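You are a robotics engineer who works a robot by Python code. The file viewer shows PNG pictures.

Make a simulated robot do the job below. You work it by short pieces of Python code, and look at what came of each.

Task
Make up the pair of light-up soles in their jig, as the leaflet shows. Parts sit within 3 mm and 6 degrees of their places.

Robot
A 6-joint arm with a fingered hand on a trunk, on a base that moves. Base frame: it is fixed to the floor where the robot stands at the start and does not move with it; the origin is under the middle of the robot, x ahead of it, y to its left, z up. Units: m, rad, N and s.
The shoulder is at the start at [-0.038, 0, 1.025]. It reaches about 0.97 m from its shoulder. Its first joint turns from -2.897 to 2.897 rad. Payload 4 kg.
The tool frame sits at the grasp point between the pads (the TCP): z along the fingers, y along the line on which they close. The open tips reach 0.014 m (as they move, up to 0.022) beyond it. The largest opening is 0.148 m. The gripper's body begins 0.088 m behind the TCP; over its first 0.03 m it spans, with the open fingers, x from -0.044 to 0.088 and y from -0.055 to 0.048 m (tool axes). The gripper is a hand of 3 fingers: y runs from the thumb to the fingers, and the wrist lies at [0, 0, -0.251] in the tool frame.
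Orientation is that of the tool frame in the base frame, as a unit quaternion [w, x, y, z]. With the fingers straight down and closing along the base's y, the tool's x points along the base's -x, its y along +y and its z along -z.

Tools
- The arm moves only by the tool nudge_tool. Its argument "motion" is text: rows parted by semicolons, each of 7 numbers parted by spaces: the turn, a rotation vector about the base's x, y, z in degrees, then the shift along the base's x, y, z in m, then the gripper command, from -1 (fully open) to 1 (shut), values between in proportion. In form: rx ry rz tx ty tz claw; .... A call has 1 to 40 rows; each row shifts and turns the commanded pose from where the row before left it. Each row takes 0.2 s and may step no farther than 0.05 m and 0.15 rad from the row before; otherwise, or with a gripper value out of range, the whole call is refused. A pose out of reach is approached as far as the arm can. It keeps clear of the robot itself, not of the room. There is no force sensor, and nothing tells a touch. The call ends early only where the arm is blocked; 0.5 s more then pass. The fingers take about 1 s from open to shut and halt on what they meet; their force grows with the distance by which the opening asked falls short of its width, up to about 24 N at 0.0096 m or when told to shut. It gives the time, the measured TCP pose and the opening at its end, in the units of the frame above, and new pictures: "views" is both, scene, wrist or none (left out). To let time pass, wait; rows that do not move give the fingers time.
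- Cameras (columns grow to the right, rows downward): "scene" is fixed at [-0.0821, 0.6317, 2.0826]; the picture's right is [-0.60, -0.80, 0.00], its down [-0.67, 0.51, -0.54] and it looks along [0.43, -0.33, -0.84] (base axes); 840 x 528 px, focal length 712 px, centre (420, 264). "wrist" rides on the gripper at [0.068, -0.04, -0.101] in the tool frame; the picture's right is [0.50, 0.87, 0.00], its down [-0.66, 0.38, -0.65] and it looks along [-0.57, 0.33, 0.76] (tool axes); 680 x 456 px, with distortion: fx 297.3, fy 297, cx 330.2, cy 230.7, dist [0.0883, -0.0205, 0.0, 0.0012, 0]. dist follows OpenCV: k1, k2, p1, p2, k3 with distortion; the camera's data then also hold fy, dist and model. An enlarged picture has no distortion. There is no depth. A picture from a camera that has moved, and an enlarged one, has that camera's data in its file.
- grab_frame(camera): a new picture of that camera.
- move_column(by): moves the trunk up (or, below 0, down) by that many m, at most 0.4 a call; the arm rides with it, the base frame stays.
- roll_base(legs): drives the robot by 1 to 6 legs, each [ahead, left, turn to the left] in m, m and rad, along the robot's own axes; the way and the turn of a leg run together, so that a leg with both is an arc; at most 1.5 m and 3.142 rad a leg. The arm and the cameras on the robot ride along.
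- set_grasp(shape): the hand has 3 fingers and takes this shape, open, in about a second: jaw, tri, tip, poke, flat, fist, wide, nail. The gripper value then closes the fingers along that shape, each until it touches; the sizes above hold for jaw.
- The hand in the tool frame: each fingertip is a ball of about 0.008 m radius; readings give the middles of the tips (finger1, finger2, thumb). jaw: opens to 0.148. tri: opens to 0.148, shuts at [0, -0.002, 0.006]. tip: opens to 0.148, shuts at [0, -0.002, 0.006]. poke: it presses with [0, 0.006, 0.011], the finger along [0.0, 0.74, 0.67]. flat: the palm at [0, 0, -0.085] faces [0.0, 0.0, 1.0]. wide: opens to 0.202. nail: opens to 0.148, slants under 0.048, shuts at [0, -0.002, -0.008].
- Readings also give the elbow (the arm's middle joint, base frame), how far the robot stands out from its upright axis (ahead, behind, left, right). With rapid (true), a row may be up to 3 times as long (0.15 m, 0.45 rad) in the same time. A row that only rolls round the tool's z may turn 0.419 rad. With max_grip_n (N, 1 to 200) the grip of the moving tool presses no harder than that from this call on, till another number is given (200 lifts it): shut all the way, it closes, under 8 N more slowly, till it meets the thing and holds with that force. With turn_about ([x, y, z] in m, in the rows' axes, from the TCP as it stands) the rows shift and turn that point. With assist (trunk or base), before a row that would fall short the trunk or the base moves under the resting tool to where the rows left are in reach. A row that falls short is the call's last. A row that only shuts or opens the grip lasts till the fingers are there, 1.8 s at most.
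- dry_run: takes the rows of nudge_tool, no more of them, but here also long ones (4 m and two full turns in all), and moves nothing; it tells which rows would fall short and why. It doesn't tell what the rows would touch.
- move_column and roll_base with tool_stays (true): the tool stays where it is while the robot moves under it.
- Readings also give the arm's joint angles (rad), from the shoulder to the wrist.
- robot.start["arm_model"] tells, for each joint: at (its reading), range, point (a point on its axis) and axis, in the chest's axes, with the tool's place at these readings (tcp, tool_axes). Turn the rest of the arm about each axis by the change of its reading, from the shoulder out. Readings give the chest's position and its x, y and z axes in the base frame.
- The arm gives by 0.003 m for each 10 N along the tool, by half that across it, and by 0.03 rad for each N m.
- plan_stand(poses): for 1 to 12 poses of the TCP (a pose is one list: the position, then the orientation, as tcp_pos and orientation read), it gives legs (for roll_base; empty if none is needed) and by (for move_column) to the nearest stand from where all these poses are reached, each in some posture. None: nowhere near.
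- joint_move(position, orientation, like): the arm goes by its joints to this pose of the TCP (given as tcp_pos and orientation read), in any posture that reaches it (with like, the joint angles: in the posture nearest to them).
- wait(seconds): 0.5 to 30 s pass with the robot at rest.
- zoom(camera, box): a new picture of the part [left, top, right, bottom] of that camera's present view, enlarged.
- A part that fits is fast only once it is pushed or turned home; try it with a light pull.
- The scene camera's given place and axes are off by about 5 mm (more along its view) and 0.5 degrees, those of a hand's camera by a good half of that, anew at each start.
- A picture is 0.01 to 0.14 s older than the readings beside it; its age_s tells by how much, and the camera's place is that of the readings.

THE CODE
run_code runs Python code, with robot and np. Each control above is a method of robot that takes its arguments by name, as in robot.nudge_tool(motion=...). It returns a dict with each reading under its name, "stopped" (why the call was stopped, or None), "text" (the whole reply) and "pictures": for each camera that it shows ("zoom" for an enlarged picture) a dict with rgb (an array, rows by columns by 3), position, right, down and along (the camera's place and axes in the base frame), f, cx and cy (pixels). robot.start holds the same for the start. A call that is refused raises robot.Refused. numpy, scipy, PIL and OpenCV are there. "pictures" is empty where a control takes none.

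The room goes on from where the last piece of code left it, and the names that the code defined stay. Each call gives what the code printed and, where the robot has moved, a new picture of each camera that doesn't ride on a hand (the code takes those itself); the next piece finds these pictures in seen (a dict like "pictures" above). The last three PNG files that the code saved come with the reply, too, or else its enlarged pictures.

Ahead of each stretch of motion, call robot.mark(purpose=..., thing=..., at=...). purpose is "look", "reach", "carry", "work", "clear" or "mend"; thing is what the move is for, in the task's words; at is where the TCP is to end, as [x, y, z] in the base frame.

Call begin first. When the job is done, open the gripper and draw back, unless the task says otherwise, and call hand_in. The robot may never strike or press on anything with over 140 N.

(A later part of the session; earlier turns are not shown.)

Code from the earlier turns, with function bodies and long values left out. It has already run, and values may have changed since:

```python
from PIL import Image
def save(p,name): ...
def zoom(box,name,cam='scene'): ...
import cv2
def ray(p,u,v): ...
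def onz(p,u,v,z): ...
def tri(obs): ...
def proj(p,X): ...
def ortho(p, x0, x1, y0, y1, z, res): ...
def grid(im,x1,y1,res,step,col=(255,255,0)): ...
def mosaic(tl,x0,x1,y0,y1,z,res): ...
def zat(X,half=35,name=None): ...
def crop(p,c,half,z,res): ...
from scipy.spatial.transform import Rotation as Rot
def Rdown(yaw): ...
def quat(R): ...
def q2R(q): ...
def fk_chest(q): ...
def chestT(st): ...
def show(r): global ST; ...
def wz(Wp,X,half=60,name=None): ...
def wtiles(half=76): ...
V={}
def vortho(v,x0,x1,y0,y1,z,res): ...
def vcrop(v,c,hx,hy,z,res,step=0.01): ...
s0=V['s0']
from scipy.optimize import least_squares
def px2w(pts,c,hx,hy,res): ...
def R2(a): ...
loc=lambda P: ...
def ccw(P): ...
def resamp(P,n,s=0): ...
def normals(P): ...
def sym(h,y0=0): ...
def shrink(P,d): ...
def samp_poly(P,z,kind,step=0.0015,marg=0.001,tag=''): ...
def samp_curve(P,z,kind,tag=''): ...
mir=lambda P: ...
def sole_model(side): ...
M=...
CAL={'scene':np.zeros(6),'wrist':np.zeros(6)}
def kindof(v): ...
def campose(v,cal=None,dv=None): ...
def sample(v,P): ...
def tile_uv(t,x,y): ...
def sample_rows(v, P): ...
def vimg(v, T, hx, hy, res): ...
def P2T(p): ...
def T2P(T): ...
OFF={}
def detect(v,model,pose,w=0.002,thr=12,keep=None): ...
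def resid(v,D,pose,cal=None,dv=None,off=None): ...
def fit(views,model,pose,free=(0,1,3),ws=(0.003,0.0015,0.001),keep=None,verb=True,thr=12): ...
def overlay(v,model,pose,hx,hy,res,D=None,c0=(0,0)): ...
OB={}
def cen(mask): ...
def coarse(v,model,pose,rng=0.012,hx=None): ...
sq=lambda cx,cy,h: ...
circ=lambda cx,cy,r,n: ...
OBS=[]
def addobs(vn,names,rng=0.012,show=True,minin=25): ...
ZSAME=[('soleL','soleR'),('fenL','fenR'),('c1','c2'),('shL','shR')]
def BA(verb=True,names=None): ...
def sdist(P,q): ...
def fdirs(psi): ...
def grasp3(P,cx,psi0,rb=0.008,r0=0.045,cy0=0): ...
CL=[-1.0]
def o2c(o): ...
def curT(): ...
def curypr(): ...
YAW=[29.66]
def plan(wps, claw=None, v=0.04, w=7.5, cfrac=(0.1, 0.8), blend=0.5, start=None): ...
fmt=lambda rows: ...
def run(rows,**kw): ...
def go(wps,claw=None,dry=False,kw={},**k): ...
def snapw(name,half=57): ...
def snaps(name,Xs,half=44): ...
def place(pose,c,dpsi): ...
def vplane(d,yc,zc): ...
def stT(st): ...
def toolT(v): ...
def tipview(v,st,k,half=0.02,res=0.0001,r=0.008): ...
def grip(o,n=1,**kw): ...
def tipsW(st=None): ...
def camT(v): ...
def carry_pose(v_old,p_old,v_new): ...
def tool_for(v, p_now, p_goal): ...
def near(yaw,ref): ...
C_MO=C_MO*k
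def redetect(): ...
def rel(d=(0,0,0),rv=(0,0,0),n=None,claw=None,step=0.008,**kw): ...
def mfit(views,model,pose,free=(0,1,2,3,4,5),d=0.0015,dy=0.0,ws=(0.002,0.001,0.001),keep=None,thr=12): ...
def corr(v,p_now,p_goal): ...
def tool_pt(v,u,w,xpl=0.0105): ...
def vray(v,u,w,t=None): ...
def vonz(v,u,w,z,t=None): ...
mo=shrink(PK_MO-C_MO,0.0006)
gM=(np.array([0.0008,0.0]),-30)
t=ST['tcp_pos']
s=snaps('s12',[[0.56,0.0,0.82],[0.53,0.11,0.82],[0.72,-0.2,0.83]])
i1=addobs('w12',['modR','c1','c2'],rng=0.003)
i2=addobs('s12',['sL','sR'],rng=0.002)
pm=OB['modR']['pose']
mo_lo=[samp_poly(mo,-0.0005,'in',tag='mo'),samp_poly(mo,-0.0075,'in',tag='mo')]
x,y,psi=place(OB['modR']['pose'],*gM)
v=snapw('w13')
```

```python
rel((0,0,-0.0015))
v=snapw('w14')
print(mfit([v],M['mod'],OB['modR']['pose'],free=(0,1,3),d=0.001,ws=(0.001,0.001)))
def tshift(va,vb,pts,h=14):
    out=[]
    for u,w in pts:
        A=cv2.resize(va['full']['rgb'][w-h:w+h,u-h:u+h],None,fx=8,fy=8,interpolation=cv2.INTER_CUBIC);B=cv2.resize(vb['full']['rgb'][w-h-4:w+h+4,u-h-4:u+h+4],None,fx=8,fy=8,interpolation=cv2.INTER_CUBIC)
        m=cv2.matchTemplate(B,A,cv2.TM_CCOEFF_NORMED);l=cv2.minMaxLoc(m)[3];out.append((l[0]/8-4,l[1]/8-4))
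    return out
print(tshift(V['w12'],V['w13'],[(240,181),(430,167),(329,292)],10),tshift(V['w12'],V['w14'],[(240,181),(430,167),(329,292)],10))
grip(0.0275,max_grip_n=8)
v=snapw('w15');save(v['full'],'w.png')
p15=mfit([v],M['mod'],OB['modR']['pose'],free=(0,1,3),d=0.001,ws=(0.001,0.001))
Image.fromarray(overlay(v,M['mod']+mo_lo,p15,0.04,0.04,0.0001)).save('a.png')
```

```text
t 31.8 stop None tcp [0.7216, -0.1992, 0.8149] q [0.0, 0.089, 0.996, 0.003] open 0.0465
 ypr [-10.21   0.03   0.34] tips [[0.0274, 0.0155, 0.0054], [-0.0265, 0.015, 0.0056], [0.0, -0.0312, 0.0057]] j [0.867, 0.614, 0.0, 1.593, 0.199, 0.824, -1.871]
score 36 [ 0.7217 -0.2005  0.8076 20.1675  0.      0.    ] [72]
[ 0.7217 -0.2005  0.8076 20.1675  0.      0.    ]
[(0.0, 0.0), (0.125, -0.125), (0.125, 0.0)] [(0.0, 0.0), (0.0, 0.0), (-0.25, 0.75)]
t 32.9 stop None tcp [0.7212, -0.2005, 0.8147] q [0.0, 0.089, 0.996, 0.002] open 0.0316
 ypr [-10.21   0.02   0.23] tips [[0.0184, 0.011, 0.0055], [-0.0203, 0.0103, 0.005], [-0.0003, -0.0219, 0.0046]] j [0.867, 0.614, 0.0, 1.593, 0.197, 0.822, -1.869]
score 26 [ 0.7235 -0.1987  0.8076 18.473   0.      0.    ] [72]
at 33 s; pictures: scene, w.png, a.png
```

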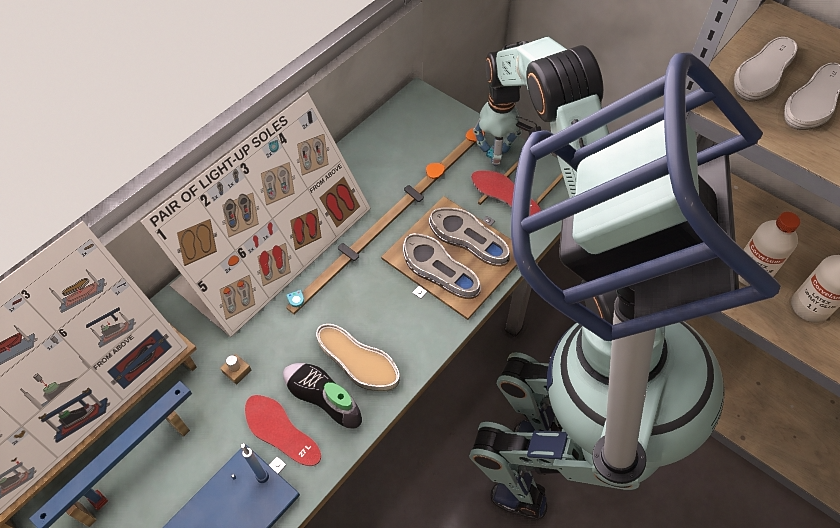

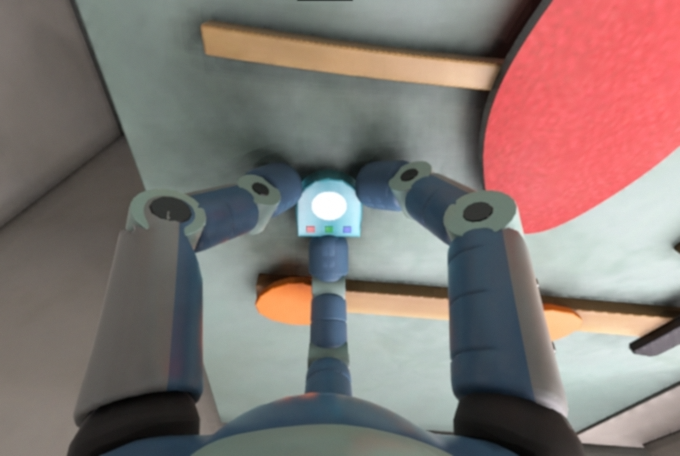

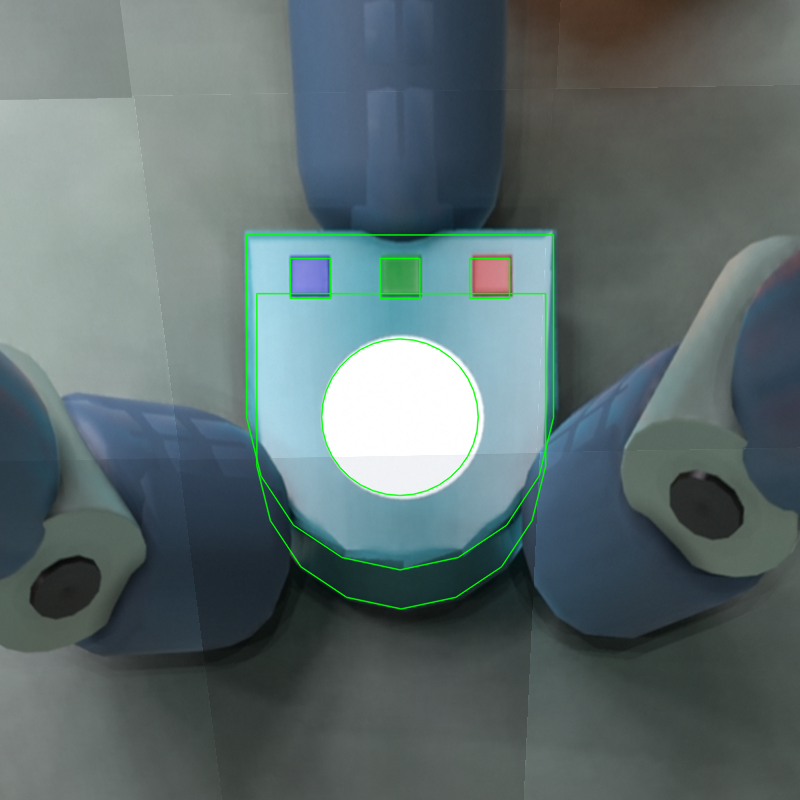

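```python
def pocket(sole,c,dz=0):
    s_=OB[sole]['pose'];c=np.array(c)*[1,1 if sole=='sL' else -1];X=P2T(s_)@np.r_[c,dz,1];return np.r_[X[:3],s_[3],0,0]
goal=pocket('sR',C_MO,0.007+0.008+0.007)
tp=tool_for(V['w15'],p15,goal);print(tp)
robot.mark(purpose='carry',thing='light module',at=[tp[0],tp[1],0.847])
t=ST['tcp_pos']
rows1,e1=plan([(t[0],t[1],t[2]+0.014,YAW[0])],v=0.008)
rows2,e2=plan([(t[0],t[1],0.885,YAW[0]),(tp[0],tp[1],0.885,tp[3]),(tp[0],tp[1],tp[2],tp[3])],v=0.03,start=e1)
run(rows1+rows2)
v=snapw('w16');save(v['full'],'w.png')
pp=carry_pose(V['w15'],p15,v);print(pp)
v['tiles'].insert(0,wz(v['full'],pp[:3],56))
s=snaps('s16',[[0.505,-0.01,0.84],[0.53,0.11,0.82]]);save(s['tiles'][0],'b.png')
Image.fromarray(overlay(v,M['mod']+mo_lo,pp,0.05,0.05,0.0001)).save('a.png')
```

```text
[  0.4988  -0.0102   0.8543 -15.2864   0.0204   0.2283]
t 37.2 stop None tcp [0.4997, -0.0079, 0.853] q [0.0, 0.132, 0.991, -0.004] open 0.0315
 ypr [-15.17  -0.06  -0.45] tips [[0.0184, 0.011, 0.0055], [-0.0188, 0.0115, 0.005], [0.0003, -0.0203, 0.0048]] j [0.506, 0.005, 0.0, 2.459, 0.171, 0.518, -1.436]
[ 0.5003 -0.0077  0.8457 13.4117  0.1183 -0.5787]
at 37 s; pictures: scene, w.png, b.png, a.png
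```

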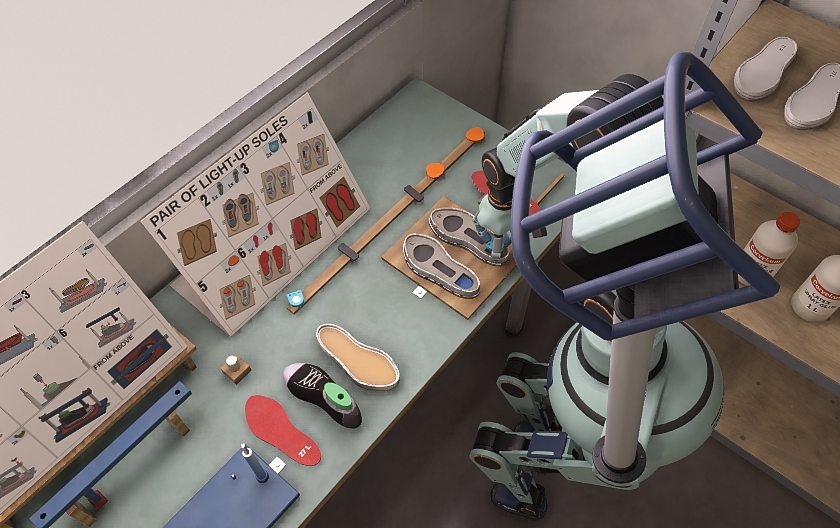

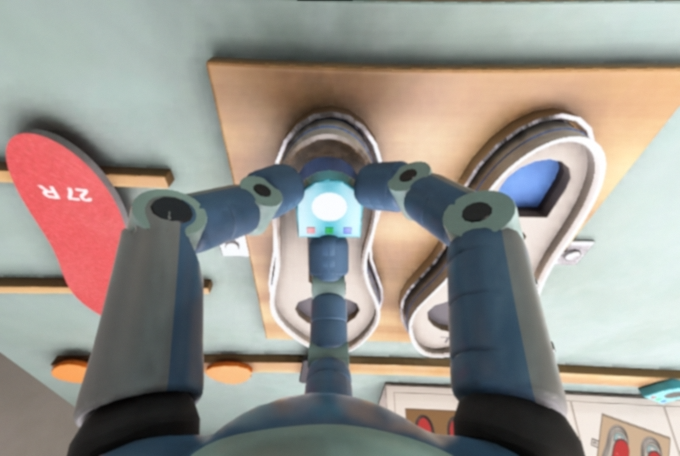

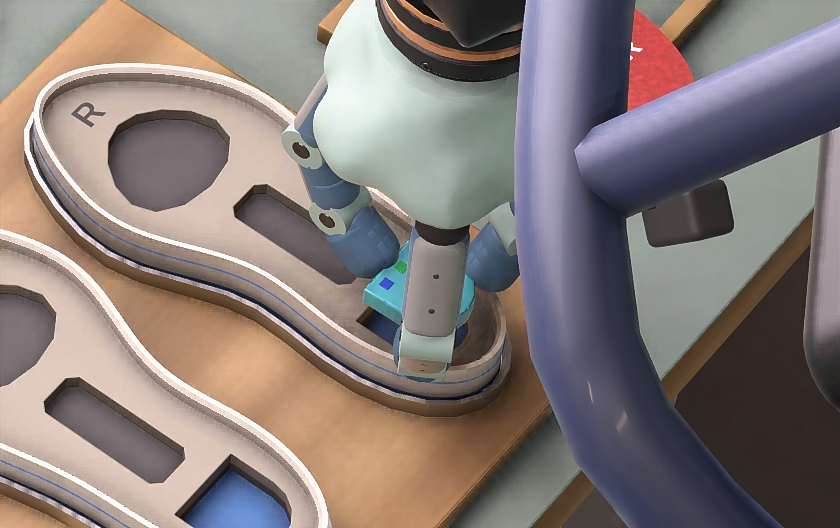

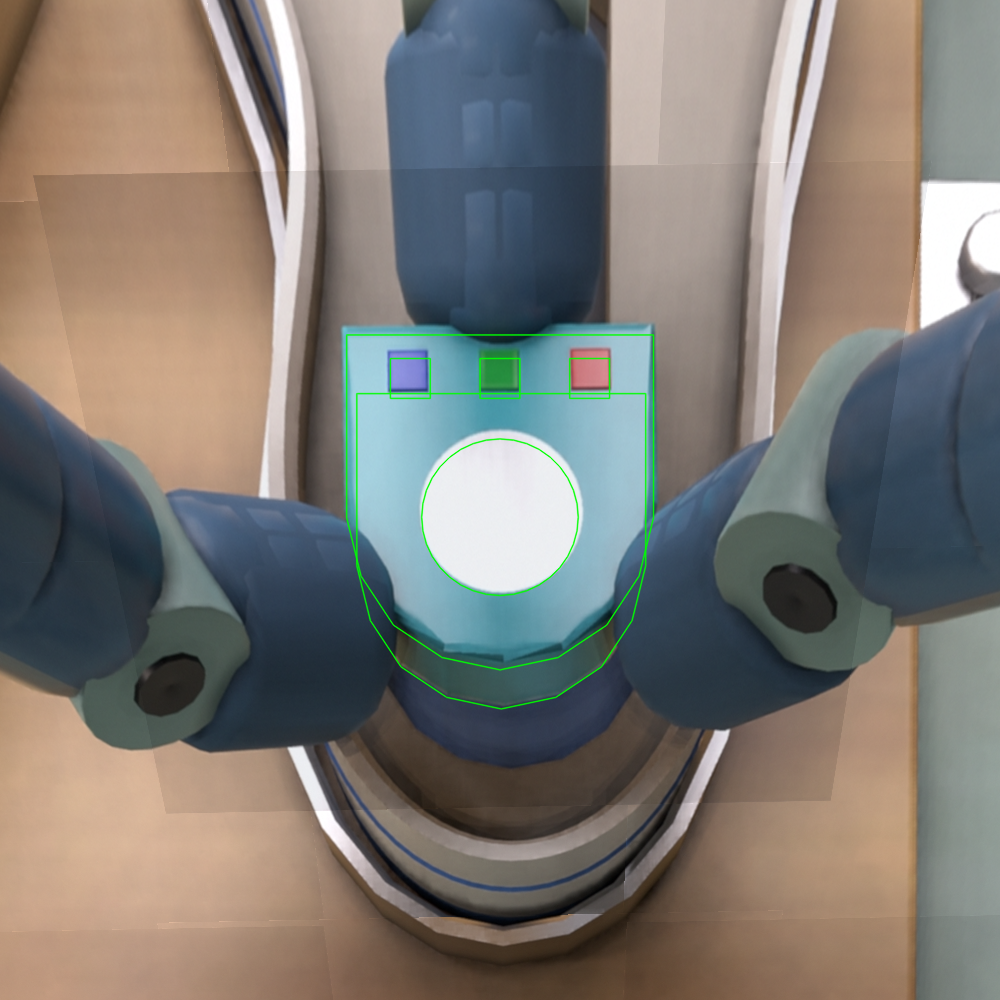

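```python
def sil_model(v,P,pose,ztop,zbot,near=True,tag='sil',step=0.001):
    pos,_=campose(v);o=(np.linalg.inv(P2T(pose))@np.r_[pos,1])[:3];out=[]
    a=samp_poly(P,ztop,'out',step=step,marg=0.0008,tag=tag);far=((o-a['p'])*a['n']).sum(1)<0
    a['p']=a['p'].copy();a['p'][~far,2]=zbot
    if not near: a['p']=a['p'][far];a['n']=a['n'][far]
    return [a]
def fit2(vm,pose,free=(0,1,2,3,4,5),ws=(0.0012,0.0007,0.0005),thr=8,tilt0=None,tsig=2.0,freeoff=('disc',),verb=True,zprior=None):
    pose=np.array(pose,float);free=list(free);sc=np.array([.001,.001,.001,1,1,1])[free];tilt0=pose[4:].copy() if tilt0 is None else np.array(tilt0)
    for w in ws:
        Ds=[(v,detect(v,m(v,pose) if callable(m) else m,pose,w,thr)) for v,m in vm];Ds=[(v,D) for v,D in Ds if D is not None]
        p0=pose.copy();nf=len(free)
        def offs(x):
            o=dict(OFF)
            for i,tg in enumerate(freeoff): o[(tg,'wrist')]=OFF.get((tg,'wrist'),0)+x[nf+i]/1000
            return o
        def f(x):
            p=p0.copy();p[free]+=x[:nf]*sc;o=offs(x)
            return np.concatenate([resid(v,D,p,off=o)*1000 for v,D in Ds]+[x[:nf]*0.01,x[nf:]*0.3,(p[4:]-tilt0)/tsig*0.25]+([[(p[2]-zprior[0])/zprior[1]*0.25]] if zprior else []))
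        s=least_squares(f,np.zeros(nf+len(freeoff)),loss='cauchy',f_scale=max(0.1,w*180));pose[free]+=s.x[:nf]*sc
    o=offs(s.x)
    if verb: print(pose,s.x[nf:],[(len(D['xy']),int((abs(resid(v,D,pose,off=o))<0.0002).sum())) for v,D in Ds])
    return pose,Ds
def showD(v,model,pose,D,hx,hy,res,c0=(0,0)):
    im=overlay(v,model,pose,hx,hy,res,c0=c0);T=P2T(pose)@P2T([c0[0],c0[1],0]);pos,Rc=campose(v)
    d=np.c_[D['xy'],np.ones(len(D['xy']))]@Rc.T@T[:3,:3];o=(pos-T[:3,3])@T[:3,:3];X=o+d*(-o[2]/d[:,2])[:,None]
    for a in X: cv2.circle(im,(int((hy-a[1])/res),int((hx-a[0])/res)),2,(255,0,0),-1)
    return im
modm=lambda v,p:M['mod']+sil_model(v,mo,p,-0.0005,-0.0075)
def viewfix(vn,names=('sL','sR'),rim=False):
    # pose of this wrist view from the soles in the jig
    v=V[vn];v['dv']=np.zeros(6)
    for w in(0.002,0.001,0.0006):
        Ds=[(n,detect(v,[c for c in M[OB[n]['m']]]+(M['rim'+n[-1]] if rim else []),OB[n]['pose'],w,10)) for n in names];Ds=[(n,D) for n,D in Ds if D is not None]
        def f(x): return np.concatenate([resid(v,D,OB[n]['pose'],dv=x/1000)*1000 for n,D in Ds]+[x[:3]/1.5*0.3,x[3:]/0.5*0.3])
        s=least_squares(f,v['dv']*1000,loss='cauchy',f_scale=max(0.12,w*200));v['dv']=s.x/1000
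    print('dv',s.x.round(2),[(n,len(D['xy']),int((abs(resid(v,D,OB[n]['pose']))<0.0002).sum())) for n,D in Ds]);return Ds
Ds=viewfix('w16')
ims=[showD(v,M[OB[n]['m']],OB[n]['pose'],D,0.1,0.045,0.0002) for n,D in Ds]
Image.fromarray(np.hstack(ims)).save('b.png')
pp=carry_pose(V['w15'],p15,v)+[0.0004,0.0001,0.0003,0,0,0]
pw,_=fit2([(v,modm)],pp)
p16,Ds=fit2([(v,modm),(V['s16'],modm)],pw)
print(pocket('sR',C_MO))
Image.fromarray(np.hstack([showD(v_,mo_lo,p16,D,0.028,0.025,0.00007) for v_,D in Ds])).save('a.png')
```

```text
dv [ 1.27 -1.45  1.23 -0.34 -0.14  0.29] [('sL', 79, 64), ('sR', 100, 87)]
[ 0.4992 -0.008   0.8482 14.2907 -0.2283 -0.2995] [0.131] [(151, 120)]
[ 0.4996 -0.0078  0.8475 14.1874 -0.7732 -0.2942] [0.1527] [(151, 113), (106, 65)]
[ 0.5012 -0.0086  0.8252 13.399   0.      0.    ]
at 37 s; pictures: b.png, a.png
```

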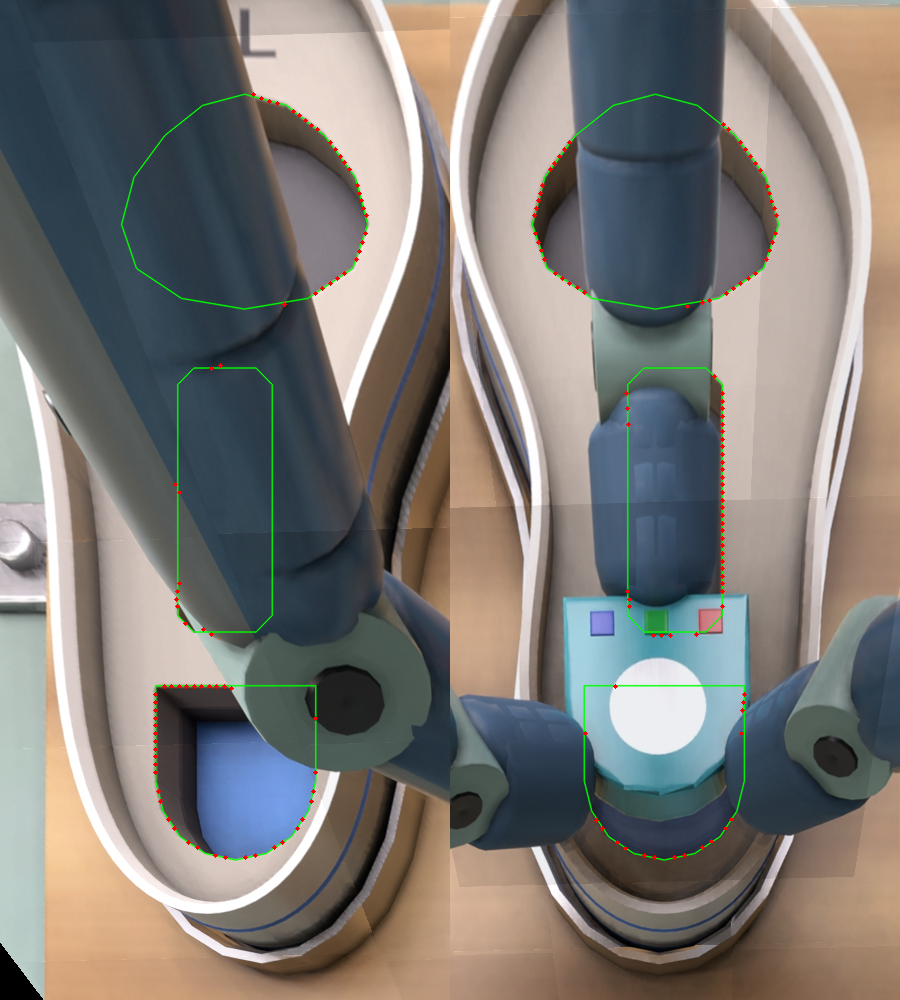

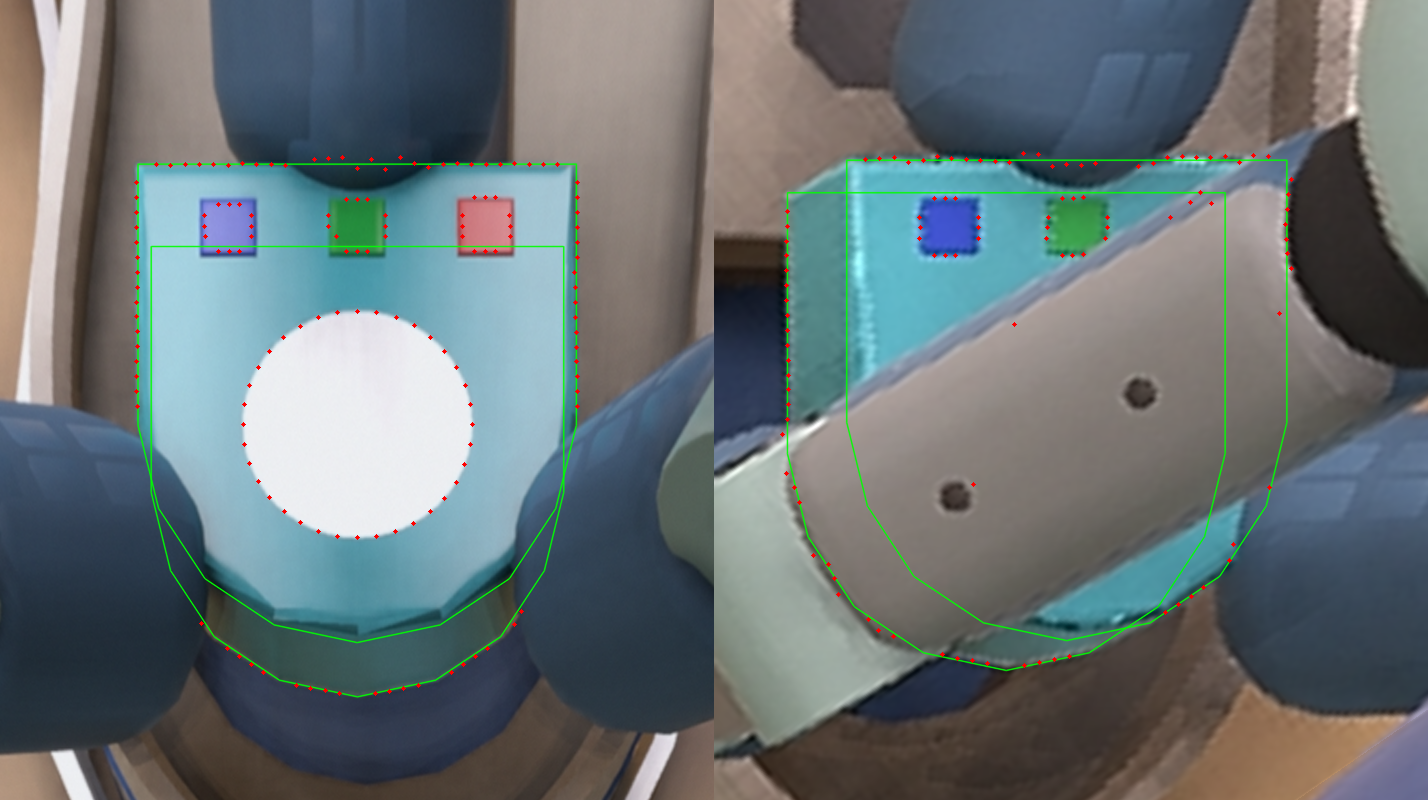

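```python
goal=pocket('sR',C_MO,0.0165)
d,rv=corr(v,p16*[1,1,1,1,0.7,0.7],goal);print(d,rv)
c=CL[0]
run([np.r_[rv,d[0],d[1],d[2]*0.4,c],np.r_[0,0,0,0,0,d[2]*0.4,c],np.r_[0,0,0,0,0,d[2]*0.2,c]])
def measure_held(name,vprev,pprev,model,sole,c,mesh,use_scene=True,hx=0.028,hy=0.025,res=0.00008,freeoff=('disc',),rim=False,**kw):
    v=snapw(name);pp=carry_pose(vprev,pprev,v);v['tiles'].insert(0,wz(v['full'],pp[:3],56))
    s=snaps('s'+name[1:],[pp[:3]],40)
    viewfix(name,rim=rim);pp=carry_pose(vprev,pprev,v);print('carried',pp)
    pw,Ds=fit2([(v,model)],pp,freeoff=freeoff,**kw)
    if use_scene: pw,Ds=fit2([(v,model),(s,model)],pw,freeoff=freeoff,tilt0=pp[4:],**kw)
    g=pocket(sole,c);e=np.linalg.inv(P2T(g))@P2T(pw);print('in pocket frame mm',(e[:3,3]*1000).round(2),'deg',T2P(e)[3:].round(2))
    Image.fromarray(np.hstack([showD(v_,mesh,pw,D,hx,hy,res) for v_,D in Ds])).save('a.png');save(s['tiles'][0],'b.png');save(v['full'],'w.png')
    return pw
p17=measure_held('w17',V['w16'],p16,modm,'sR',C_MO,mo_lo)
```

```text
[ 0.0016 -0.0008 -0.0059] [ 0.0709  0.5747 -0.7873]
t 38.1 stop None tcp [0.5016, -0.0084, 0.8471] q [-0.006, 0.141, 0.99, -0.004] open 0.0315
 ypr [-16.21   0.62  -0.55] tips [[0.0184, 0.011, 0.0055], [-0.0188, 0.0115, 0.005], [0.0003, -0.0203, 0.0048]] j [0.51, 0.035, 0.0, 2.449, 0.176, 0.513, -1.429]
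dv [ -0.12 -23.23   2.98   0.89   1.55  -5.49] [('sL', 32, 17), ('sR', 74, 35)]
carried [ 0.5047 -0.0082  0.8355 13.478  -1.3421 -0.3932]
[ 0.5044 -0.0083  0.836  13.7314 -0.8452 -0.2874] [0.1406] [(151, 119)]
[ 0.5045 -0.0083  0.8358 13.8617 -0.8585 -0.1549] [0.1489] [(152, 119), (43, 19)]
in pocket frame mm [ 3.25 -0.4  10.69] deg [ 0.46 -0.86 -0.15]
at 38 s; pictures: scene, a.png, b.png, w.png
```

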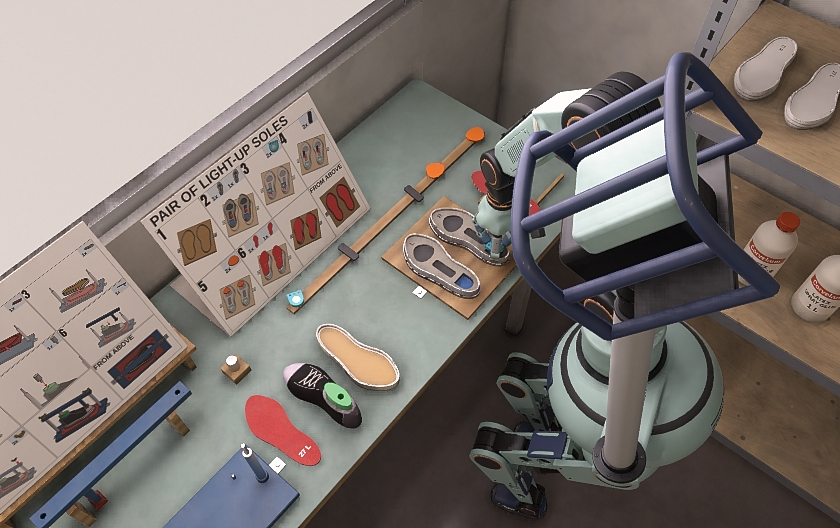

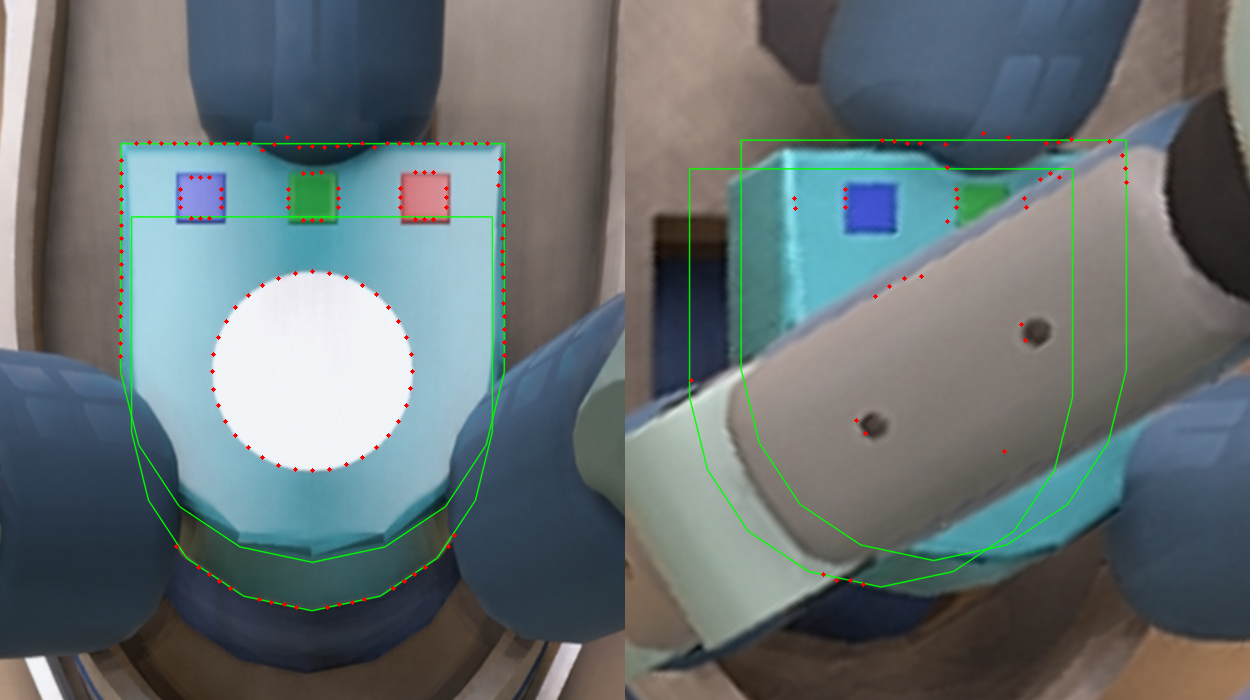

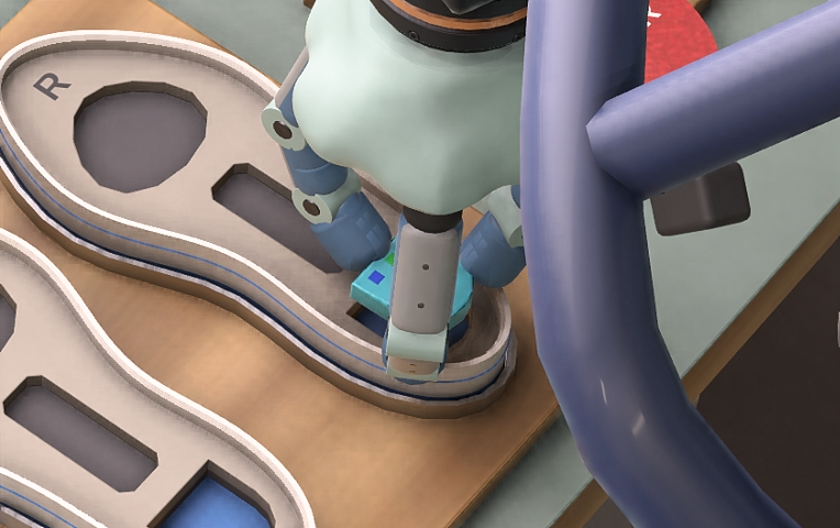

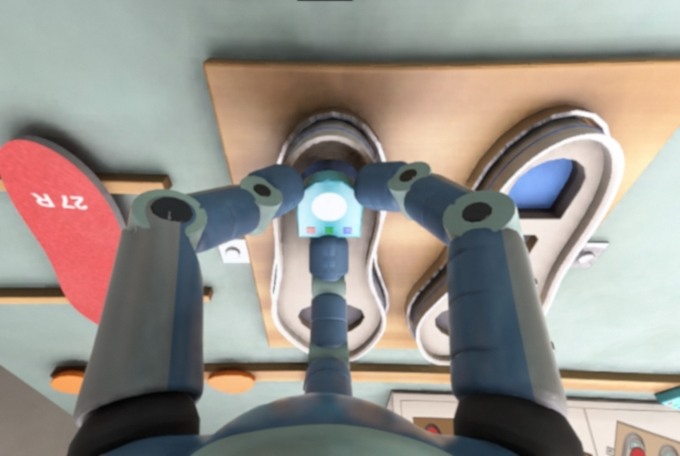

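```python
def rob(r,s): return np.sign(r)*s*np.sqrt(2*np.log1p((r/s)**2/2))
def bedok(v,D,pose):
    T=P2T(pose);P=(D['p'][:,None]+D['n'][:,None]*np.array([0.0012,0.0018])[None,:,None])@T[:3,:3].T+T[:3,3]
    c,g=sample_rows(v,P);k=g&((c[...,0]-c[...,2]>5)&(c[...,0]>=c[...,1]+2)).all(1)
    return {a:b[k] for a,b in D.items()}
def viewfix(vn,names=('sL','sR'),rim=False,skip=()):
    v=V[vn];v['dv']=np.zeros(6)
    for w in(0.0016,0.0008,0.0005):
        Ds=[(n,detect(v,[c for c in M[OB[n]['m']] if (n,c['tag']) not in skip and c['tag'] not in skip],OB[n]['pose'],w,8)) for n in names];Ds=[(n,bedok(v,D,OB[n]['pose'])) for n,D in Ds if D is not None];Ds=[(n,D) for n,D in Ds if len(D['xy'])]
        def f(x): return np.concatenate([rob(resid(v,D,OB[n]['pose'],dv=x/1000)*1000,max(0.1,w*150)) for n,D in Ds]+[x[:3]/1.5*0.4,x[3:]/0.5*0.4])
        s=least_squares(f,v['dv']*1000);v['dv']=s.x/1000
    print('dv',s.x.round(2),[(n,len(D['xy']),int((abs(resid(v,D,OB[n]['pose']))<0.0002).sum())) for n,D in Ds]);return Ds
def remeasure(name,vprev,pprev,model,sole,c,mesh,use_scene=True,hx=0.028,hy=0.025,res=0.00008,freeoff=('disc',),skip=(),**kw):
    v=V[name];s=V['s'+name[1:]]
    Dv=viewfix(name,skip=skip);pp=carry_pose(vprev,pprev,v);print('carried',pp)
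    pw,Ds=fit2([(v,model)],pp,freeoff=freeoff,**kw)
    if use_scene: pw,Ds=fit2([(v,model),(s,model)],pw,freeoff=freeoff,tilt0=pp[4:],**kw)
    g=pocket(sole,c);e=np.linalg.inv(P2T(g))@P2T(pw);print('in pocket frame mm',(e[:3,3]*1000).round(2),'deg',T2P(e)[3:].round(2))
    ims=[showD(v_,mesh,pw,D,hx,hy,res) for v_,D in Ds];H=ims[0].shape[0]
    ims+=[showD(v,M[OB[n]['m']],OB[n]['pose'],D,0.095,0.04,0.19/H)[:H] for n,D in Dv if n==sole]
    Image.fromarray(np.hstack(ims)).save('a.png');save(s['tiles'][0],'b.png')
    return pw
def measure_held(name,vprev,pprev,*a,**kw):
    v=snapw(name);pp=carry_pose(vprev,pprev,v);v['tiles'].insert(0,wz(v['full'],pp[:3],56))
    snaps('s'+name[1:],[pp[:3]],40);save(v['full'],'w.png')
    return remeasure(name,vprev,pprev,*a,**kw)
p17=remeasure('w17',V['w16'],p16,modm,'sR',C_MO,mo_lo)
```

```text
dv [ 0.53 -1.    0.23  0.33  0.08  0.58] [('sL', 19, 7), ('sR', 28, 11)]
carried [ 0.5018 -0.0098  0.8397 13.3161 -0.1116 -0.0618]
[ 0.5014 -0.0099  0.8403 13.5723  0.3836  0.0498] [0.1406] [(151, 119)]
[ 0.5017 -0.0098  0.8398 13.6603  0.0363  0.1764] [0.1599] [(151, 119), (77, 43)]
in pocket frame mm [ 0.23 -1.28 14.63] deg [0.26 0.04 0.18]
at 38 s; pictures: a.png, b.png
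```

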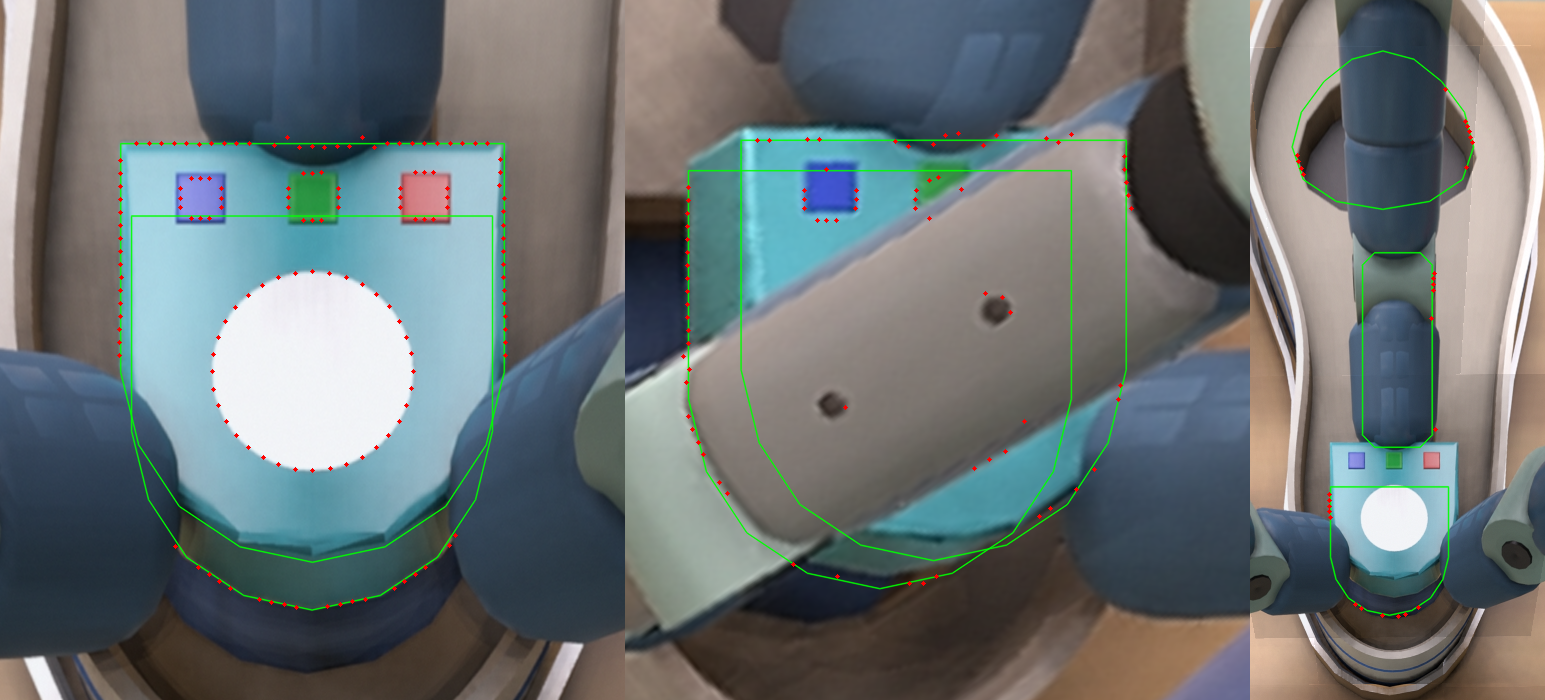

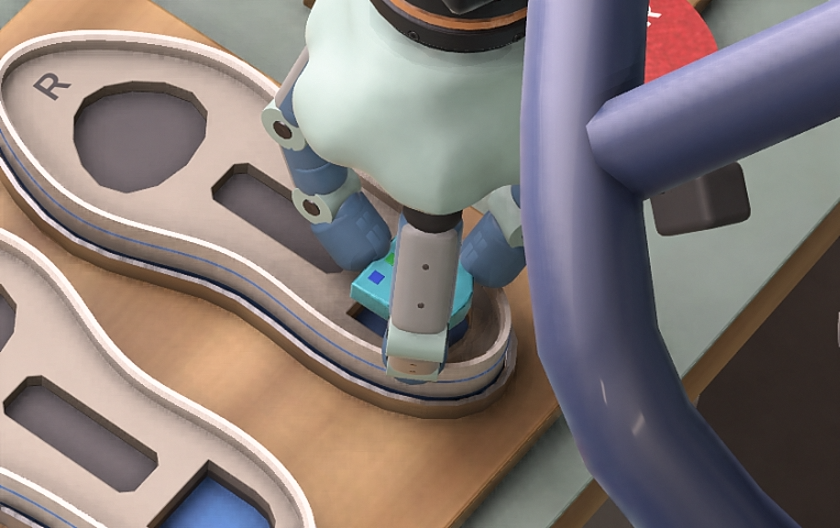

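```python
v=V['w17']
for t in [v['full']]+v['tiles'][:3]+v['tiles'][-1:]: print(t['position'],t['along'],t['right'],t['age_s'],t['f'])
Tt=stT(v['st']);print((Tt@[0.068,-0.04,-0.101,1])[:3])
v6=V['w16'];print(v6['full']['position'],v6['full']['along'],(stT(v6['st'])@[0.068,-0.04,-0.101,1])[:3])
s=snaps('s17b',[[0.56,0.0,0.82],[0.53,0.11,0.82]])
for n in('sL','sR'): print(fit([s],M[OB[n]['m']],OB[n]['pose'],ws=(0.002,0.001))[0]-OB[n]['pose'])
Image.fromarray(np.hstack([overlay(v_,M[OB[n]['m']]+M['rim'+n[-1]],OB[n]['pose'],0.12,0.05,0.0003,c0=(0.01,0)) for v_ in(v,s) for n in('sL','sR')])).save('a.png')
```

```text
[ 0.4266 -0.0287  0.9489] [ 0.6249  0.1525 -0.7656] [-0.2394  0.971  -0.0019] 0.034 297.3
[ 0.4266 -0.0287  0.9489] [ 0.6249  0.1525 -0.7656] [-0.2394  0.971  -0.0019] 0.034 1214.0
[ 0.4266 -0.0287  0.9489] [ 0.6249  0.1525 -0.7656] [-0.2394  0.971  -0.0019] 0.034 1232.9
[ 0.4266 -0.0287  0.9489] [ 0.6249  0.1525 -0.7656] [-0.2394  0.971  -0.0019] 0.034 1220.8
[ 0.4266 -0.0287  0.9489] [ 0.6249  0.1525 -0.7656] [-0.2394  0.971  -0.0019] 0.034 1234.7
[ 0.4265 -0.0272  0.9492]
[ 0.4241 -0.0275  0.9561] [ 0.6317  0.16   -0.7586] [ 0.4237 -0.0279  0.9542]
[ 0.5301  0.1073  0.8252 13.4099  0.      0.    ] [(202, 202, 0.07)]
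[ 0.      0.      0.     -0.0007  0.      0.    ]
[ 0.555   0.0021  0.8252 13.3302  0.      0.    ] [(167, 148, 0.07)]
[ 0.0001  0.0001  0.     -0.0689  0.      0.    ]
at 38 s; pictures: a.png
```

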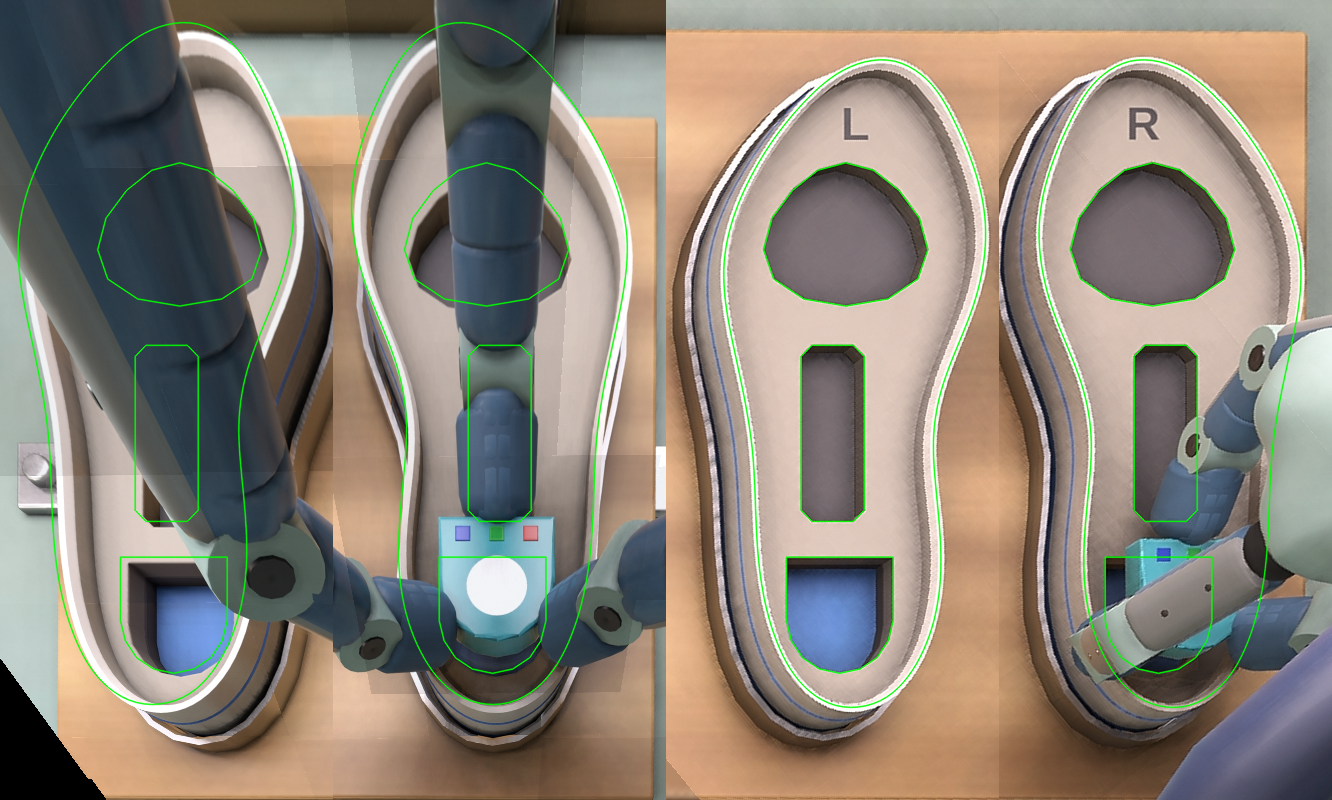

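```python
print(tool_pt(V['w12'],145,206),tool_pt(V['w12'],240,181),tool_pt(V['w15'],170,208),tool_pt(V['w15'],259,188))
a1,a2,a3,a4=tool_pt(V['w12'],145,206),tool_pt(V['w12'],240,181),tool_pt(V['w15'],170,208),tool_pt(V['w15'],259,188)
FR=np.array([0.021,0.0312,0.0444,0.0584,0.082])
FP=np.array([[-a3[1],a3[2]],[-a1[1],a1[2]],[0.0631,-0.0446],[0.0693,-0.0484],[0.0674,-0.0464]]);FD=np.array([[-a4[1],a4[2]],[-a2[1],a2[2]],[0.0495,-0.0155],[0.0618,-0.0178],[0.0788,-0.0163]])
# nominal camera mount in the tool frame
Rm=np.array([[0.5,0.866,0],[-0.655,0.378,-0.654],[-0.5666,0.327,0.756]]).T
Ms=[np.linalg.inv(stT(v_['st']))@np.block([[np.stack([v_['full'][k] for k in('right','down','along')],1),np.array(v_['full']['position'])[:,None]],[np.array([[0,0,0,1.]])]]) for v_ in V.values() if 'st' in v_]
MNT=np.eye(4);MNT[:3,3]=np.median([m[:3,3] for m in Ms],0);MNT[:3,:3]=Rot.from_matrix([m[:3,:3] for m in Ms]).mean().as_matrix()
print(MNT);print(np.array([np.r_[(m[:3,3]-MNT[:3,3])*1000,Rot.from_matrix(m[:3,:3]@MNT[:3,:3].T).as_rotvec()*1000] for m in Ms]).round(1))
```

```text
[ 0.0105 -0.0592 -0.0426] [ 0.0105 -0.0414 -0.0158] [ 0.0105 -0.0515 -0.0429] [ 0.0105 -0.0326 -0.0186]
[[ 0.5    -0.6553 -0.5662  0.068 ]
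 [ 0.866   0.3784  0.3269 -0.04  ]
 [ 0.0001 -0.6538  0.7567 -0.102 ]
 [ 0.      0.      0.      1.    ]]
[[-0.1  0.4 -0.  -0.9 -0.4  0.1]
 [ 0.1 -0.7  0.2  0.   1.6  0.7]
 [-0.1 -0.1 -0.2 -1.5  0.7 -1.7]
 [ 0.8  1.8  0.3 -0.6 -0.9  0.6]
 [ 1.   1.7  0.3 -1.3 -2.9  1.3]
 [ 1.4 -0.   0.9 -0.6 -0.9 -0. ]
 [ 0.6 -1.  -1.  -0.4  0.  -0.2]
 [ 0.3  0.  -1.1 -0.2 -1.3  2.7]
 [ 0.3 -0.9 -1.1  3.8  1.  -0.2]
 [-1.2 -0.5 -0.5 -0.4  1.  -3.8]
 [-0.7  0.9  0.  -1.  -0.9 -2.6]
 [ 0.5 -0.8  0.8  0.2 -1.6  1.5]
 [ 0.2 -0.4 -0.8 -0.2  1.6 -1.4]
 [-1.5  0.4  0.1  1.   0.1 -0.1]
 [-1.5  0.6  0.1  2.7  0.4 -0.1]
 [-2.   2.3 -1.3  1.3  1.9  1.2]
 [-0.3  0.5 -0.9 -0.7  0.3  3. ]
 [-0.6 -1.4  1.3 -1.1  0.3 -1. ]]
at 38 s; pictures: none, as the robot has not moved
```

```python
def segdist(o,d,a,b):
    # distance between rays (o + t d, 0<t<1) and segment ab, by sampling the segment
    s=np.linspace(0,1,9)[:,None];Q=a+(b-a)*s
    t=np.clip(((Q[None]-o)*d[:,None]).sum(-1)/(d*d).sum(-1)[:,None],0,1)
    return np.linalg.norm(o+t[...,None]*d[:,None]-Q[None],axis=-1).min(1)
def visible(v,Pw,held=None,marg=0.0):
    if 'st' not in v: return np.ones(len(Pw),bool)
    Tc=camT(v);Tt=Tc@np.linalg.inv(MNT@np.block([[Rot.from_rotvec(CAL['wrist'][:3]).as_matrix(),CAL['wrist'][3:,None]],[np.array([[0,0,0,1.]])]]))
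    Ti=np.linalg.inv(Tt);P=Pw@Ti[:3,:3].T+Ti[:3,3];o=(Ti@Tc[:,3])[:3];d=P-o;ok=np.ones(len(P),bool)
    for tip in v['st']['fingertips']:
        tip=np.array(tip);r=np.hypot(*tip[:2]);u=tip[:2]/r
        J=[np.r_[u*0.043,-0.092]]+[np.r_[u*np.interp(r,FR,F[:,0]),np.interp(r,FR,F[:,1])] for F in(FP,FD)]+[tip]
        for a,b,rad in zip(J,J[1:],(0.0135,0.0125,0.0115)): ok&=segdist(o,d,a,b)>rad+marg
    cc=(Pw-Tc[:3,3])@Tc[:3,:3];ok&=cc[:,1]/cc[:,2]<0.52
    if held is not None:
        poly,pose,h=held;Hi=np.linalg.inv(P2T(pose));P=Pw@Hi[:3,:3].T+Hi[:3,3];o=(Hi@Tc[:,3])[:3];d=P-o
        for z in(0,-h/2,-h):
            X=o+d*((z-o[2])/d[:,2])[:,None];cp=(poly*1000).astype(np.float32)
            ok&=np.array([cv2.pointPolygonTest(cp,(float(a[0]*1000),float(a[1]*1000)),True)<-1.2 for a in X])
    return ok
def vismodel(v,model,pose,held=None,marg=0.0):
    T=P2T(pose);out=[]
    for c in model:
        k=visible(v,c['p']@T[:3,:3].T+T[:3,3],held,marg)
        if k.any(): out.append(dict(c,p=c['p'][k],n=c['n'][k]))
    return out
def dv0(v):
    Tc=stT(v['st'])@MNT;p=v['full'];Rc=np.stack([p['right'],p['down'],p['along']],1);U,_,Vt=np.linalg.svd(Rc)
    return 0.5*np.r_[Rot.from_matrix(Tc[:3,:3]@(U@Vt).T).as_rotvec(),Tc[:3,3]-p['position']]
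SKIP=set()
def viewfix(vn,names=('sL','sR'),held=None,skip=(),sig=(1.5,0.6),rim=True):
    v=V[vn];d0=dv0(v);best=None;v['dv']=d0
    mods={n:vismodel(v,[c for c in M[OB[n]['m']] if (n,c['tag']) not in SKIP and c['tag'] not in skip]+(M['rim'+n[-1]] if rim else []),OB[n]['pose'],held) for n in names}
    for st in [(0,0,0),(0,0,2),(0,0,-2),(1.5,0,0),(-1.5,0,0)]:
        v['dv']=d0+np.r_[0,0,0,st]/1000
        for w in(0.003,0.0015,0.0007):
            Ds=[(n,detect(v,mods[n],OB[n]['pose'],w,8)) for n in names];Ds=[(n,D) for n,D in Ds if D is not None]
            def f(x): return np.concatenate([rob(resid(v,D,OB[n]['pose'],dv=x/1000)*1000,max(0.1,w*150))*np.where(D['tag']=='rim',0.4,1) for n,D in Ds]+[(x[:3]-d0[:3]*1000)/sig[0]*0.3,(x[3:]-d0[3:]*1000)/sig[1]*0.3])
            s=least_squares(f,v['dv']*1000);v['dv']=s.x/1000
        sc=sum(np.exp(-(resid(v,D,OB[n]['pose'])/0.0002)**2).sum() for n,D in Ds)
        if best is None or sc>best[0]: best=(sc,v['dv'].copy(),Ds)
    sc,v['dv'],Ds=best
    print('dv-d0',((v['dv']-d0)*1000).round(2),'score %.0f'%sc,[(n,len(D['xy']),int((abs(resid(v,D,OB[n]['pose']))<0.0002).sum())) for n,D in Ds]);return Ds
viewfix('w16',held=(mo,p16,0.008))
Ds=viewfix('w17',held=(mo,p17,0.008),sig=(5,2))
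Image.fromarray(np.hstack([showD(V['w17'],M[OB[n]['m']]+M['rim'+n[-1]],OB[n]['pose'],D,0.12,0.05,0.00025,c0=(0.01,0)) for n,D in Ds])).save('a.png')
```

```text
dv-d0 [ 1.22 -1.62 -0.09 -0.22  0.07  0.8 ] score 206 [('sL', 141, 136), ('sR', 119, 102)]
dv-d0 [ 0.29 -2.53  0.6   0.36  0.56  1.33] score 211 [('sL', 138, 128), ('sR', 121, 110)]
at 38 s; pictures: a.png
```

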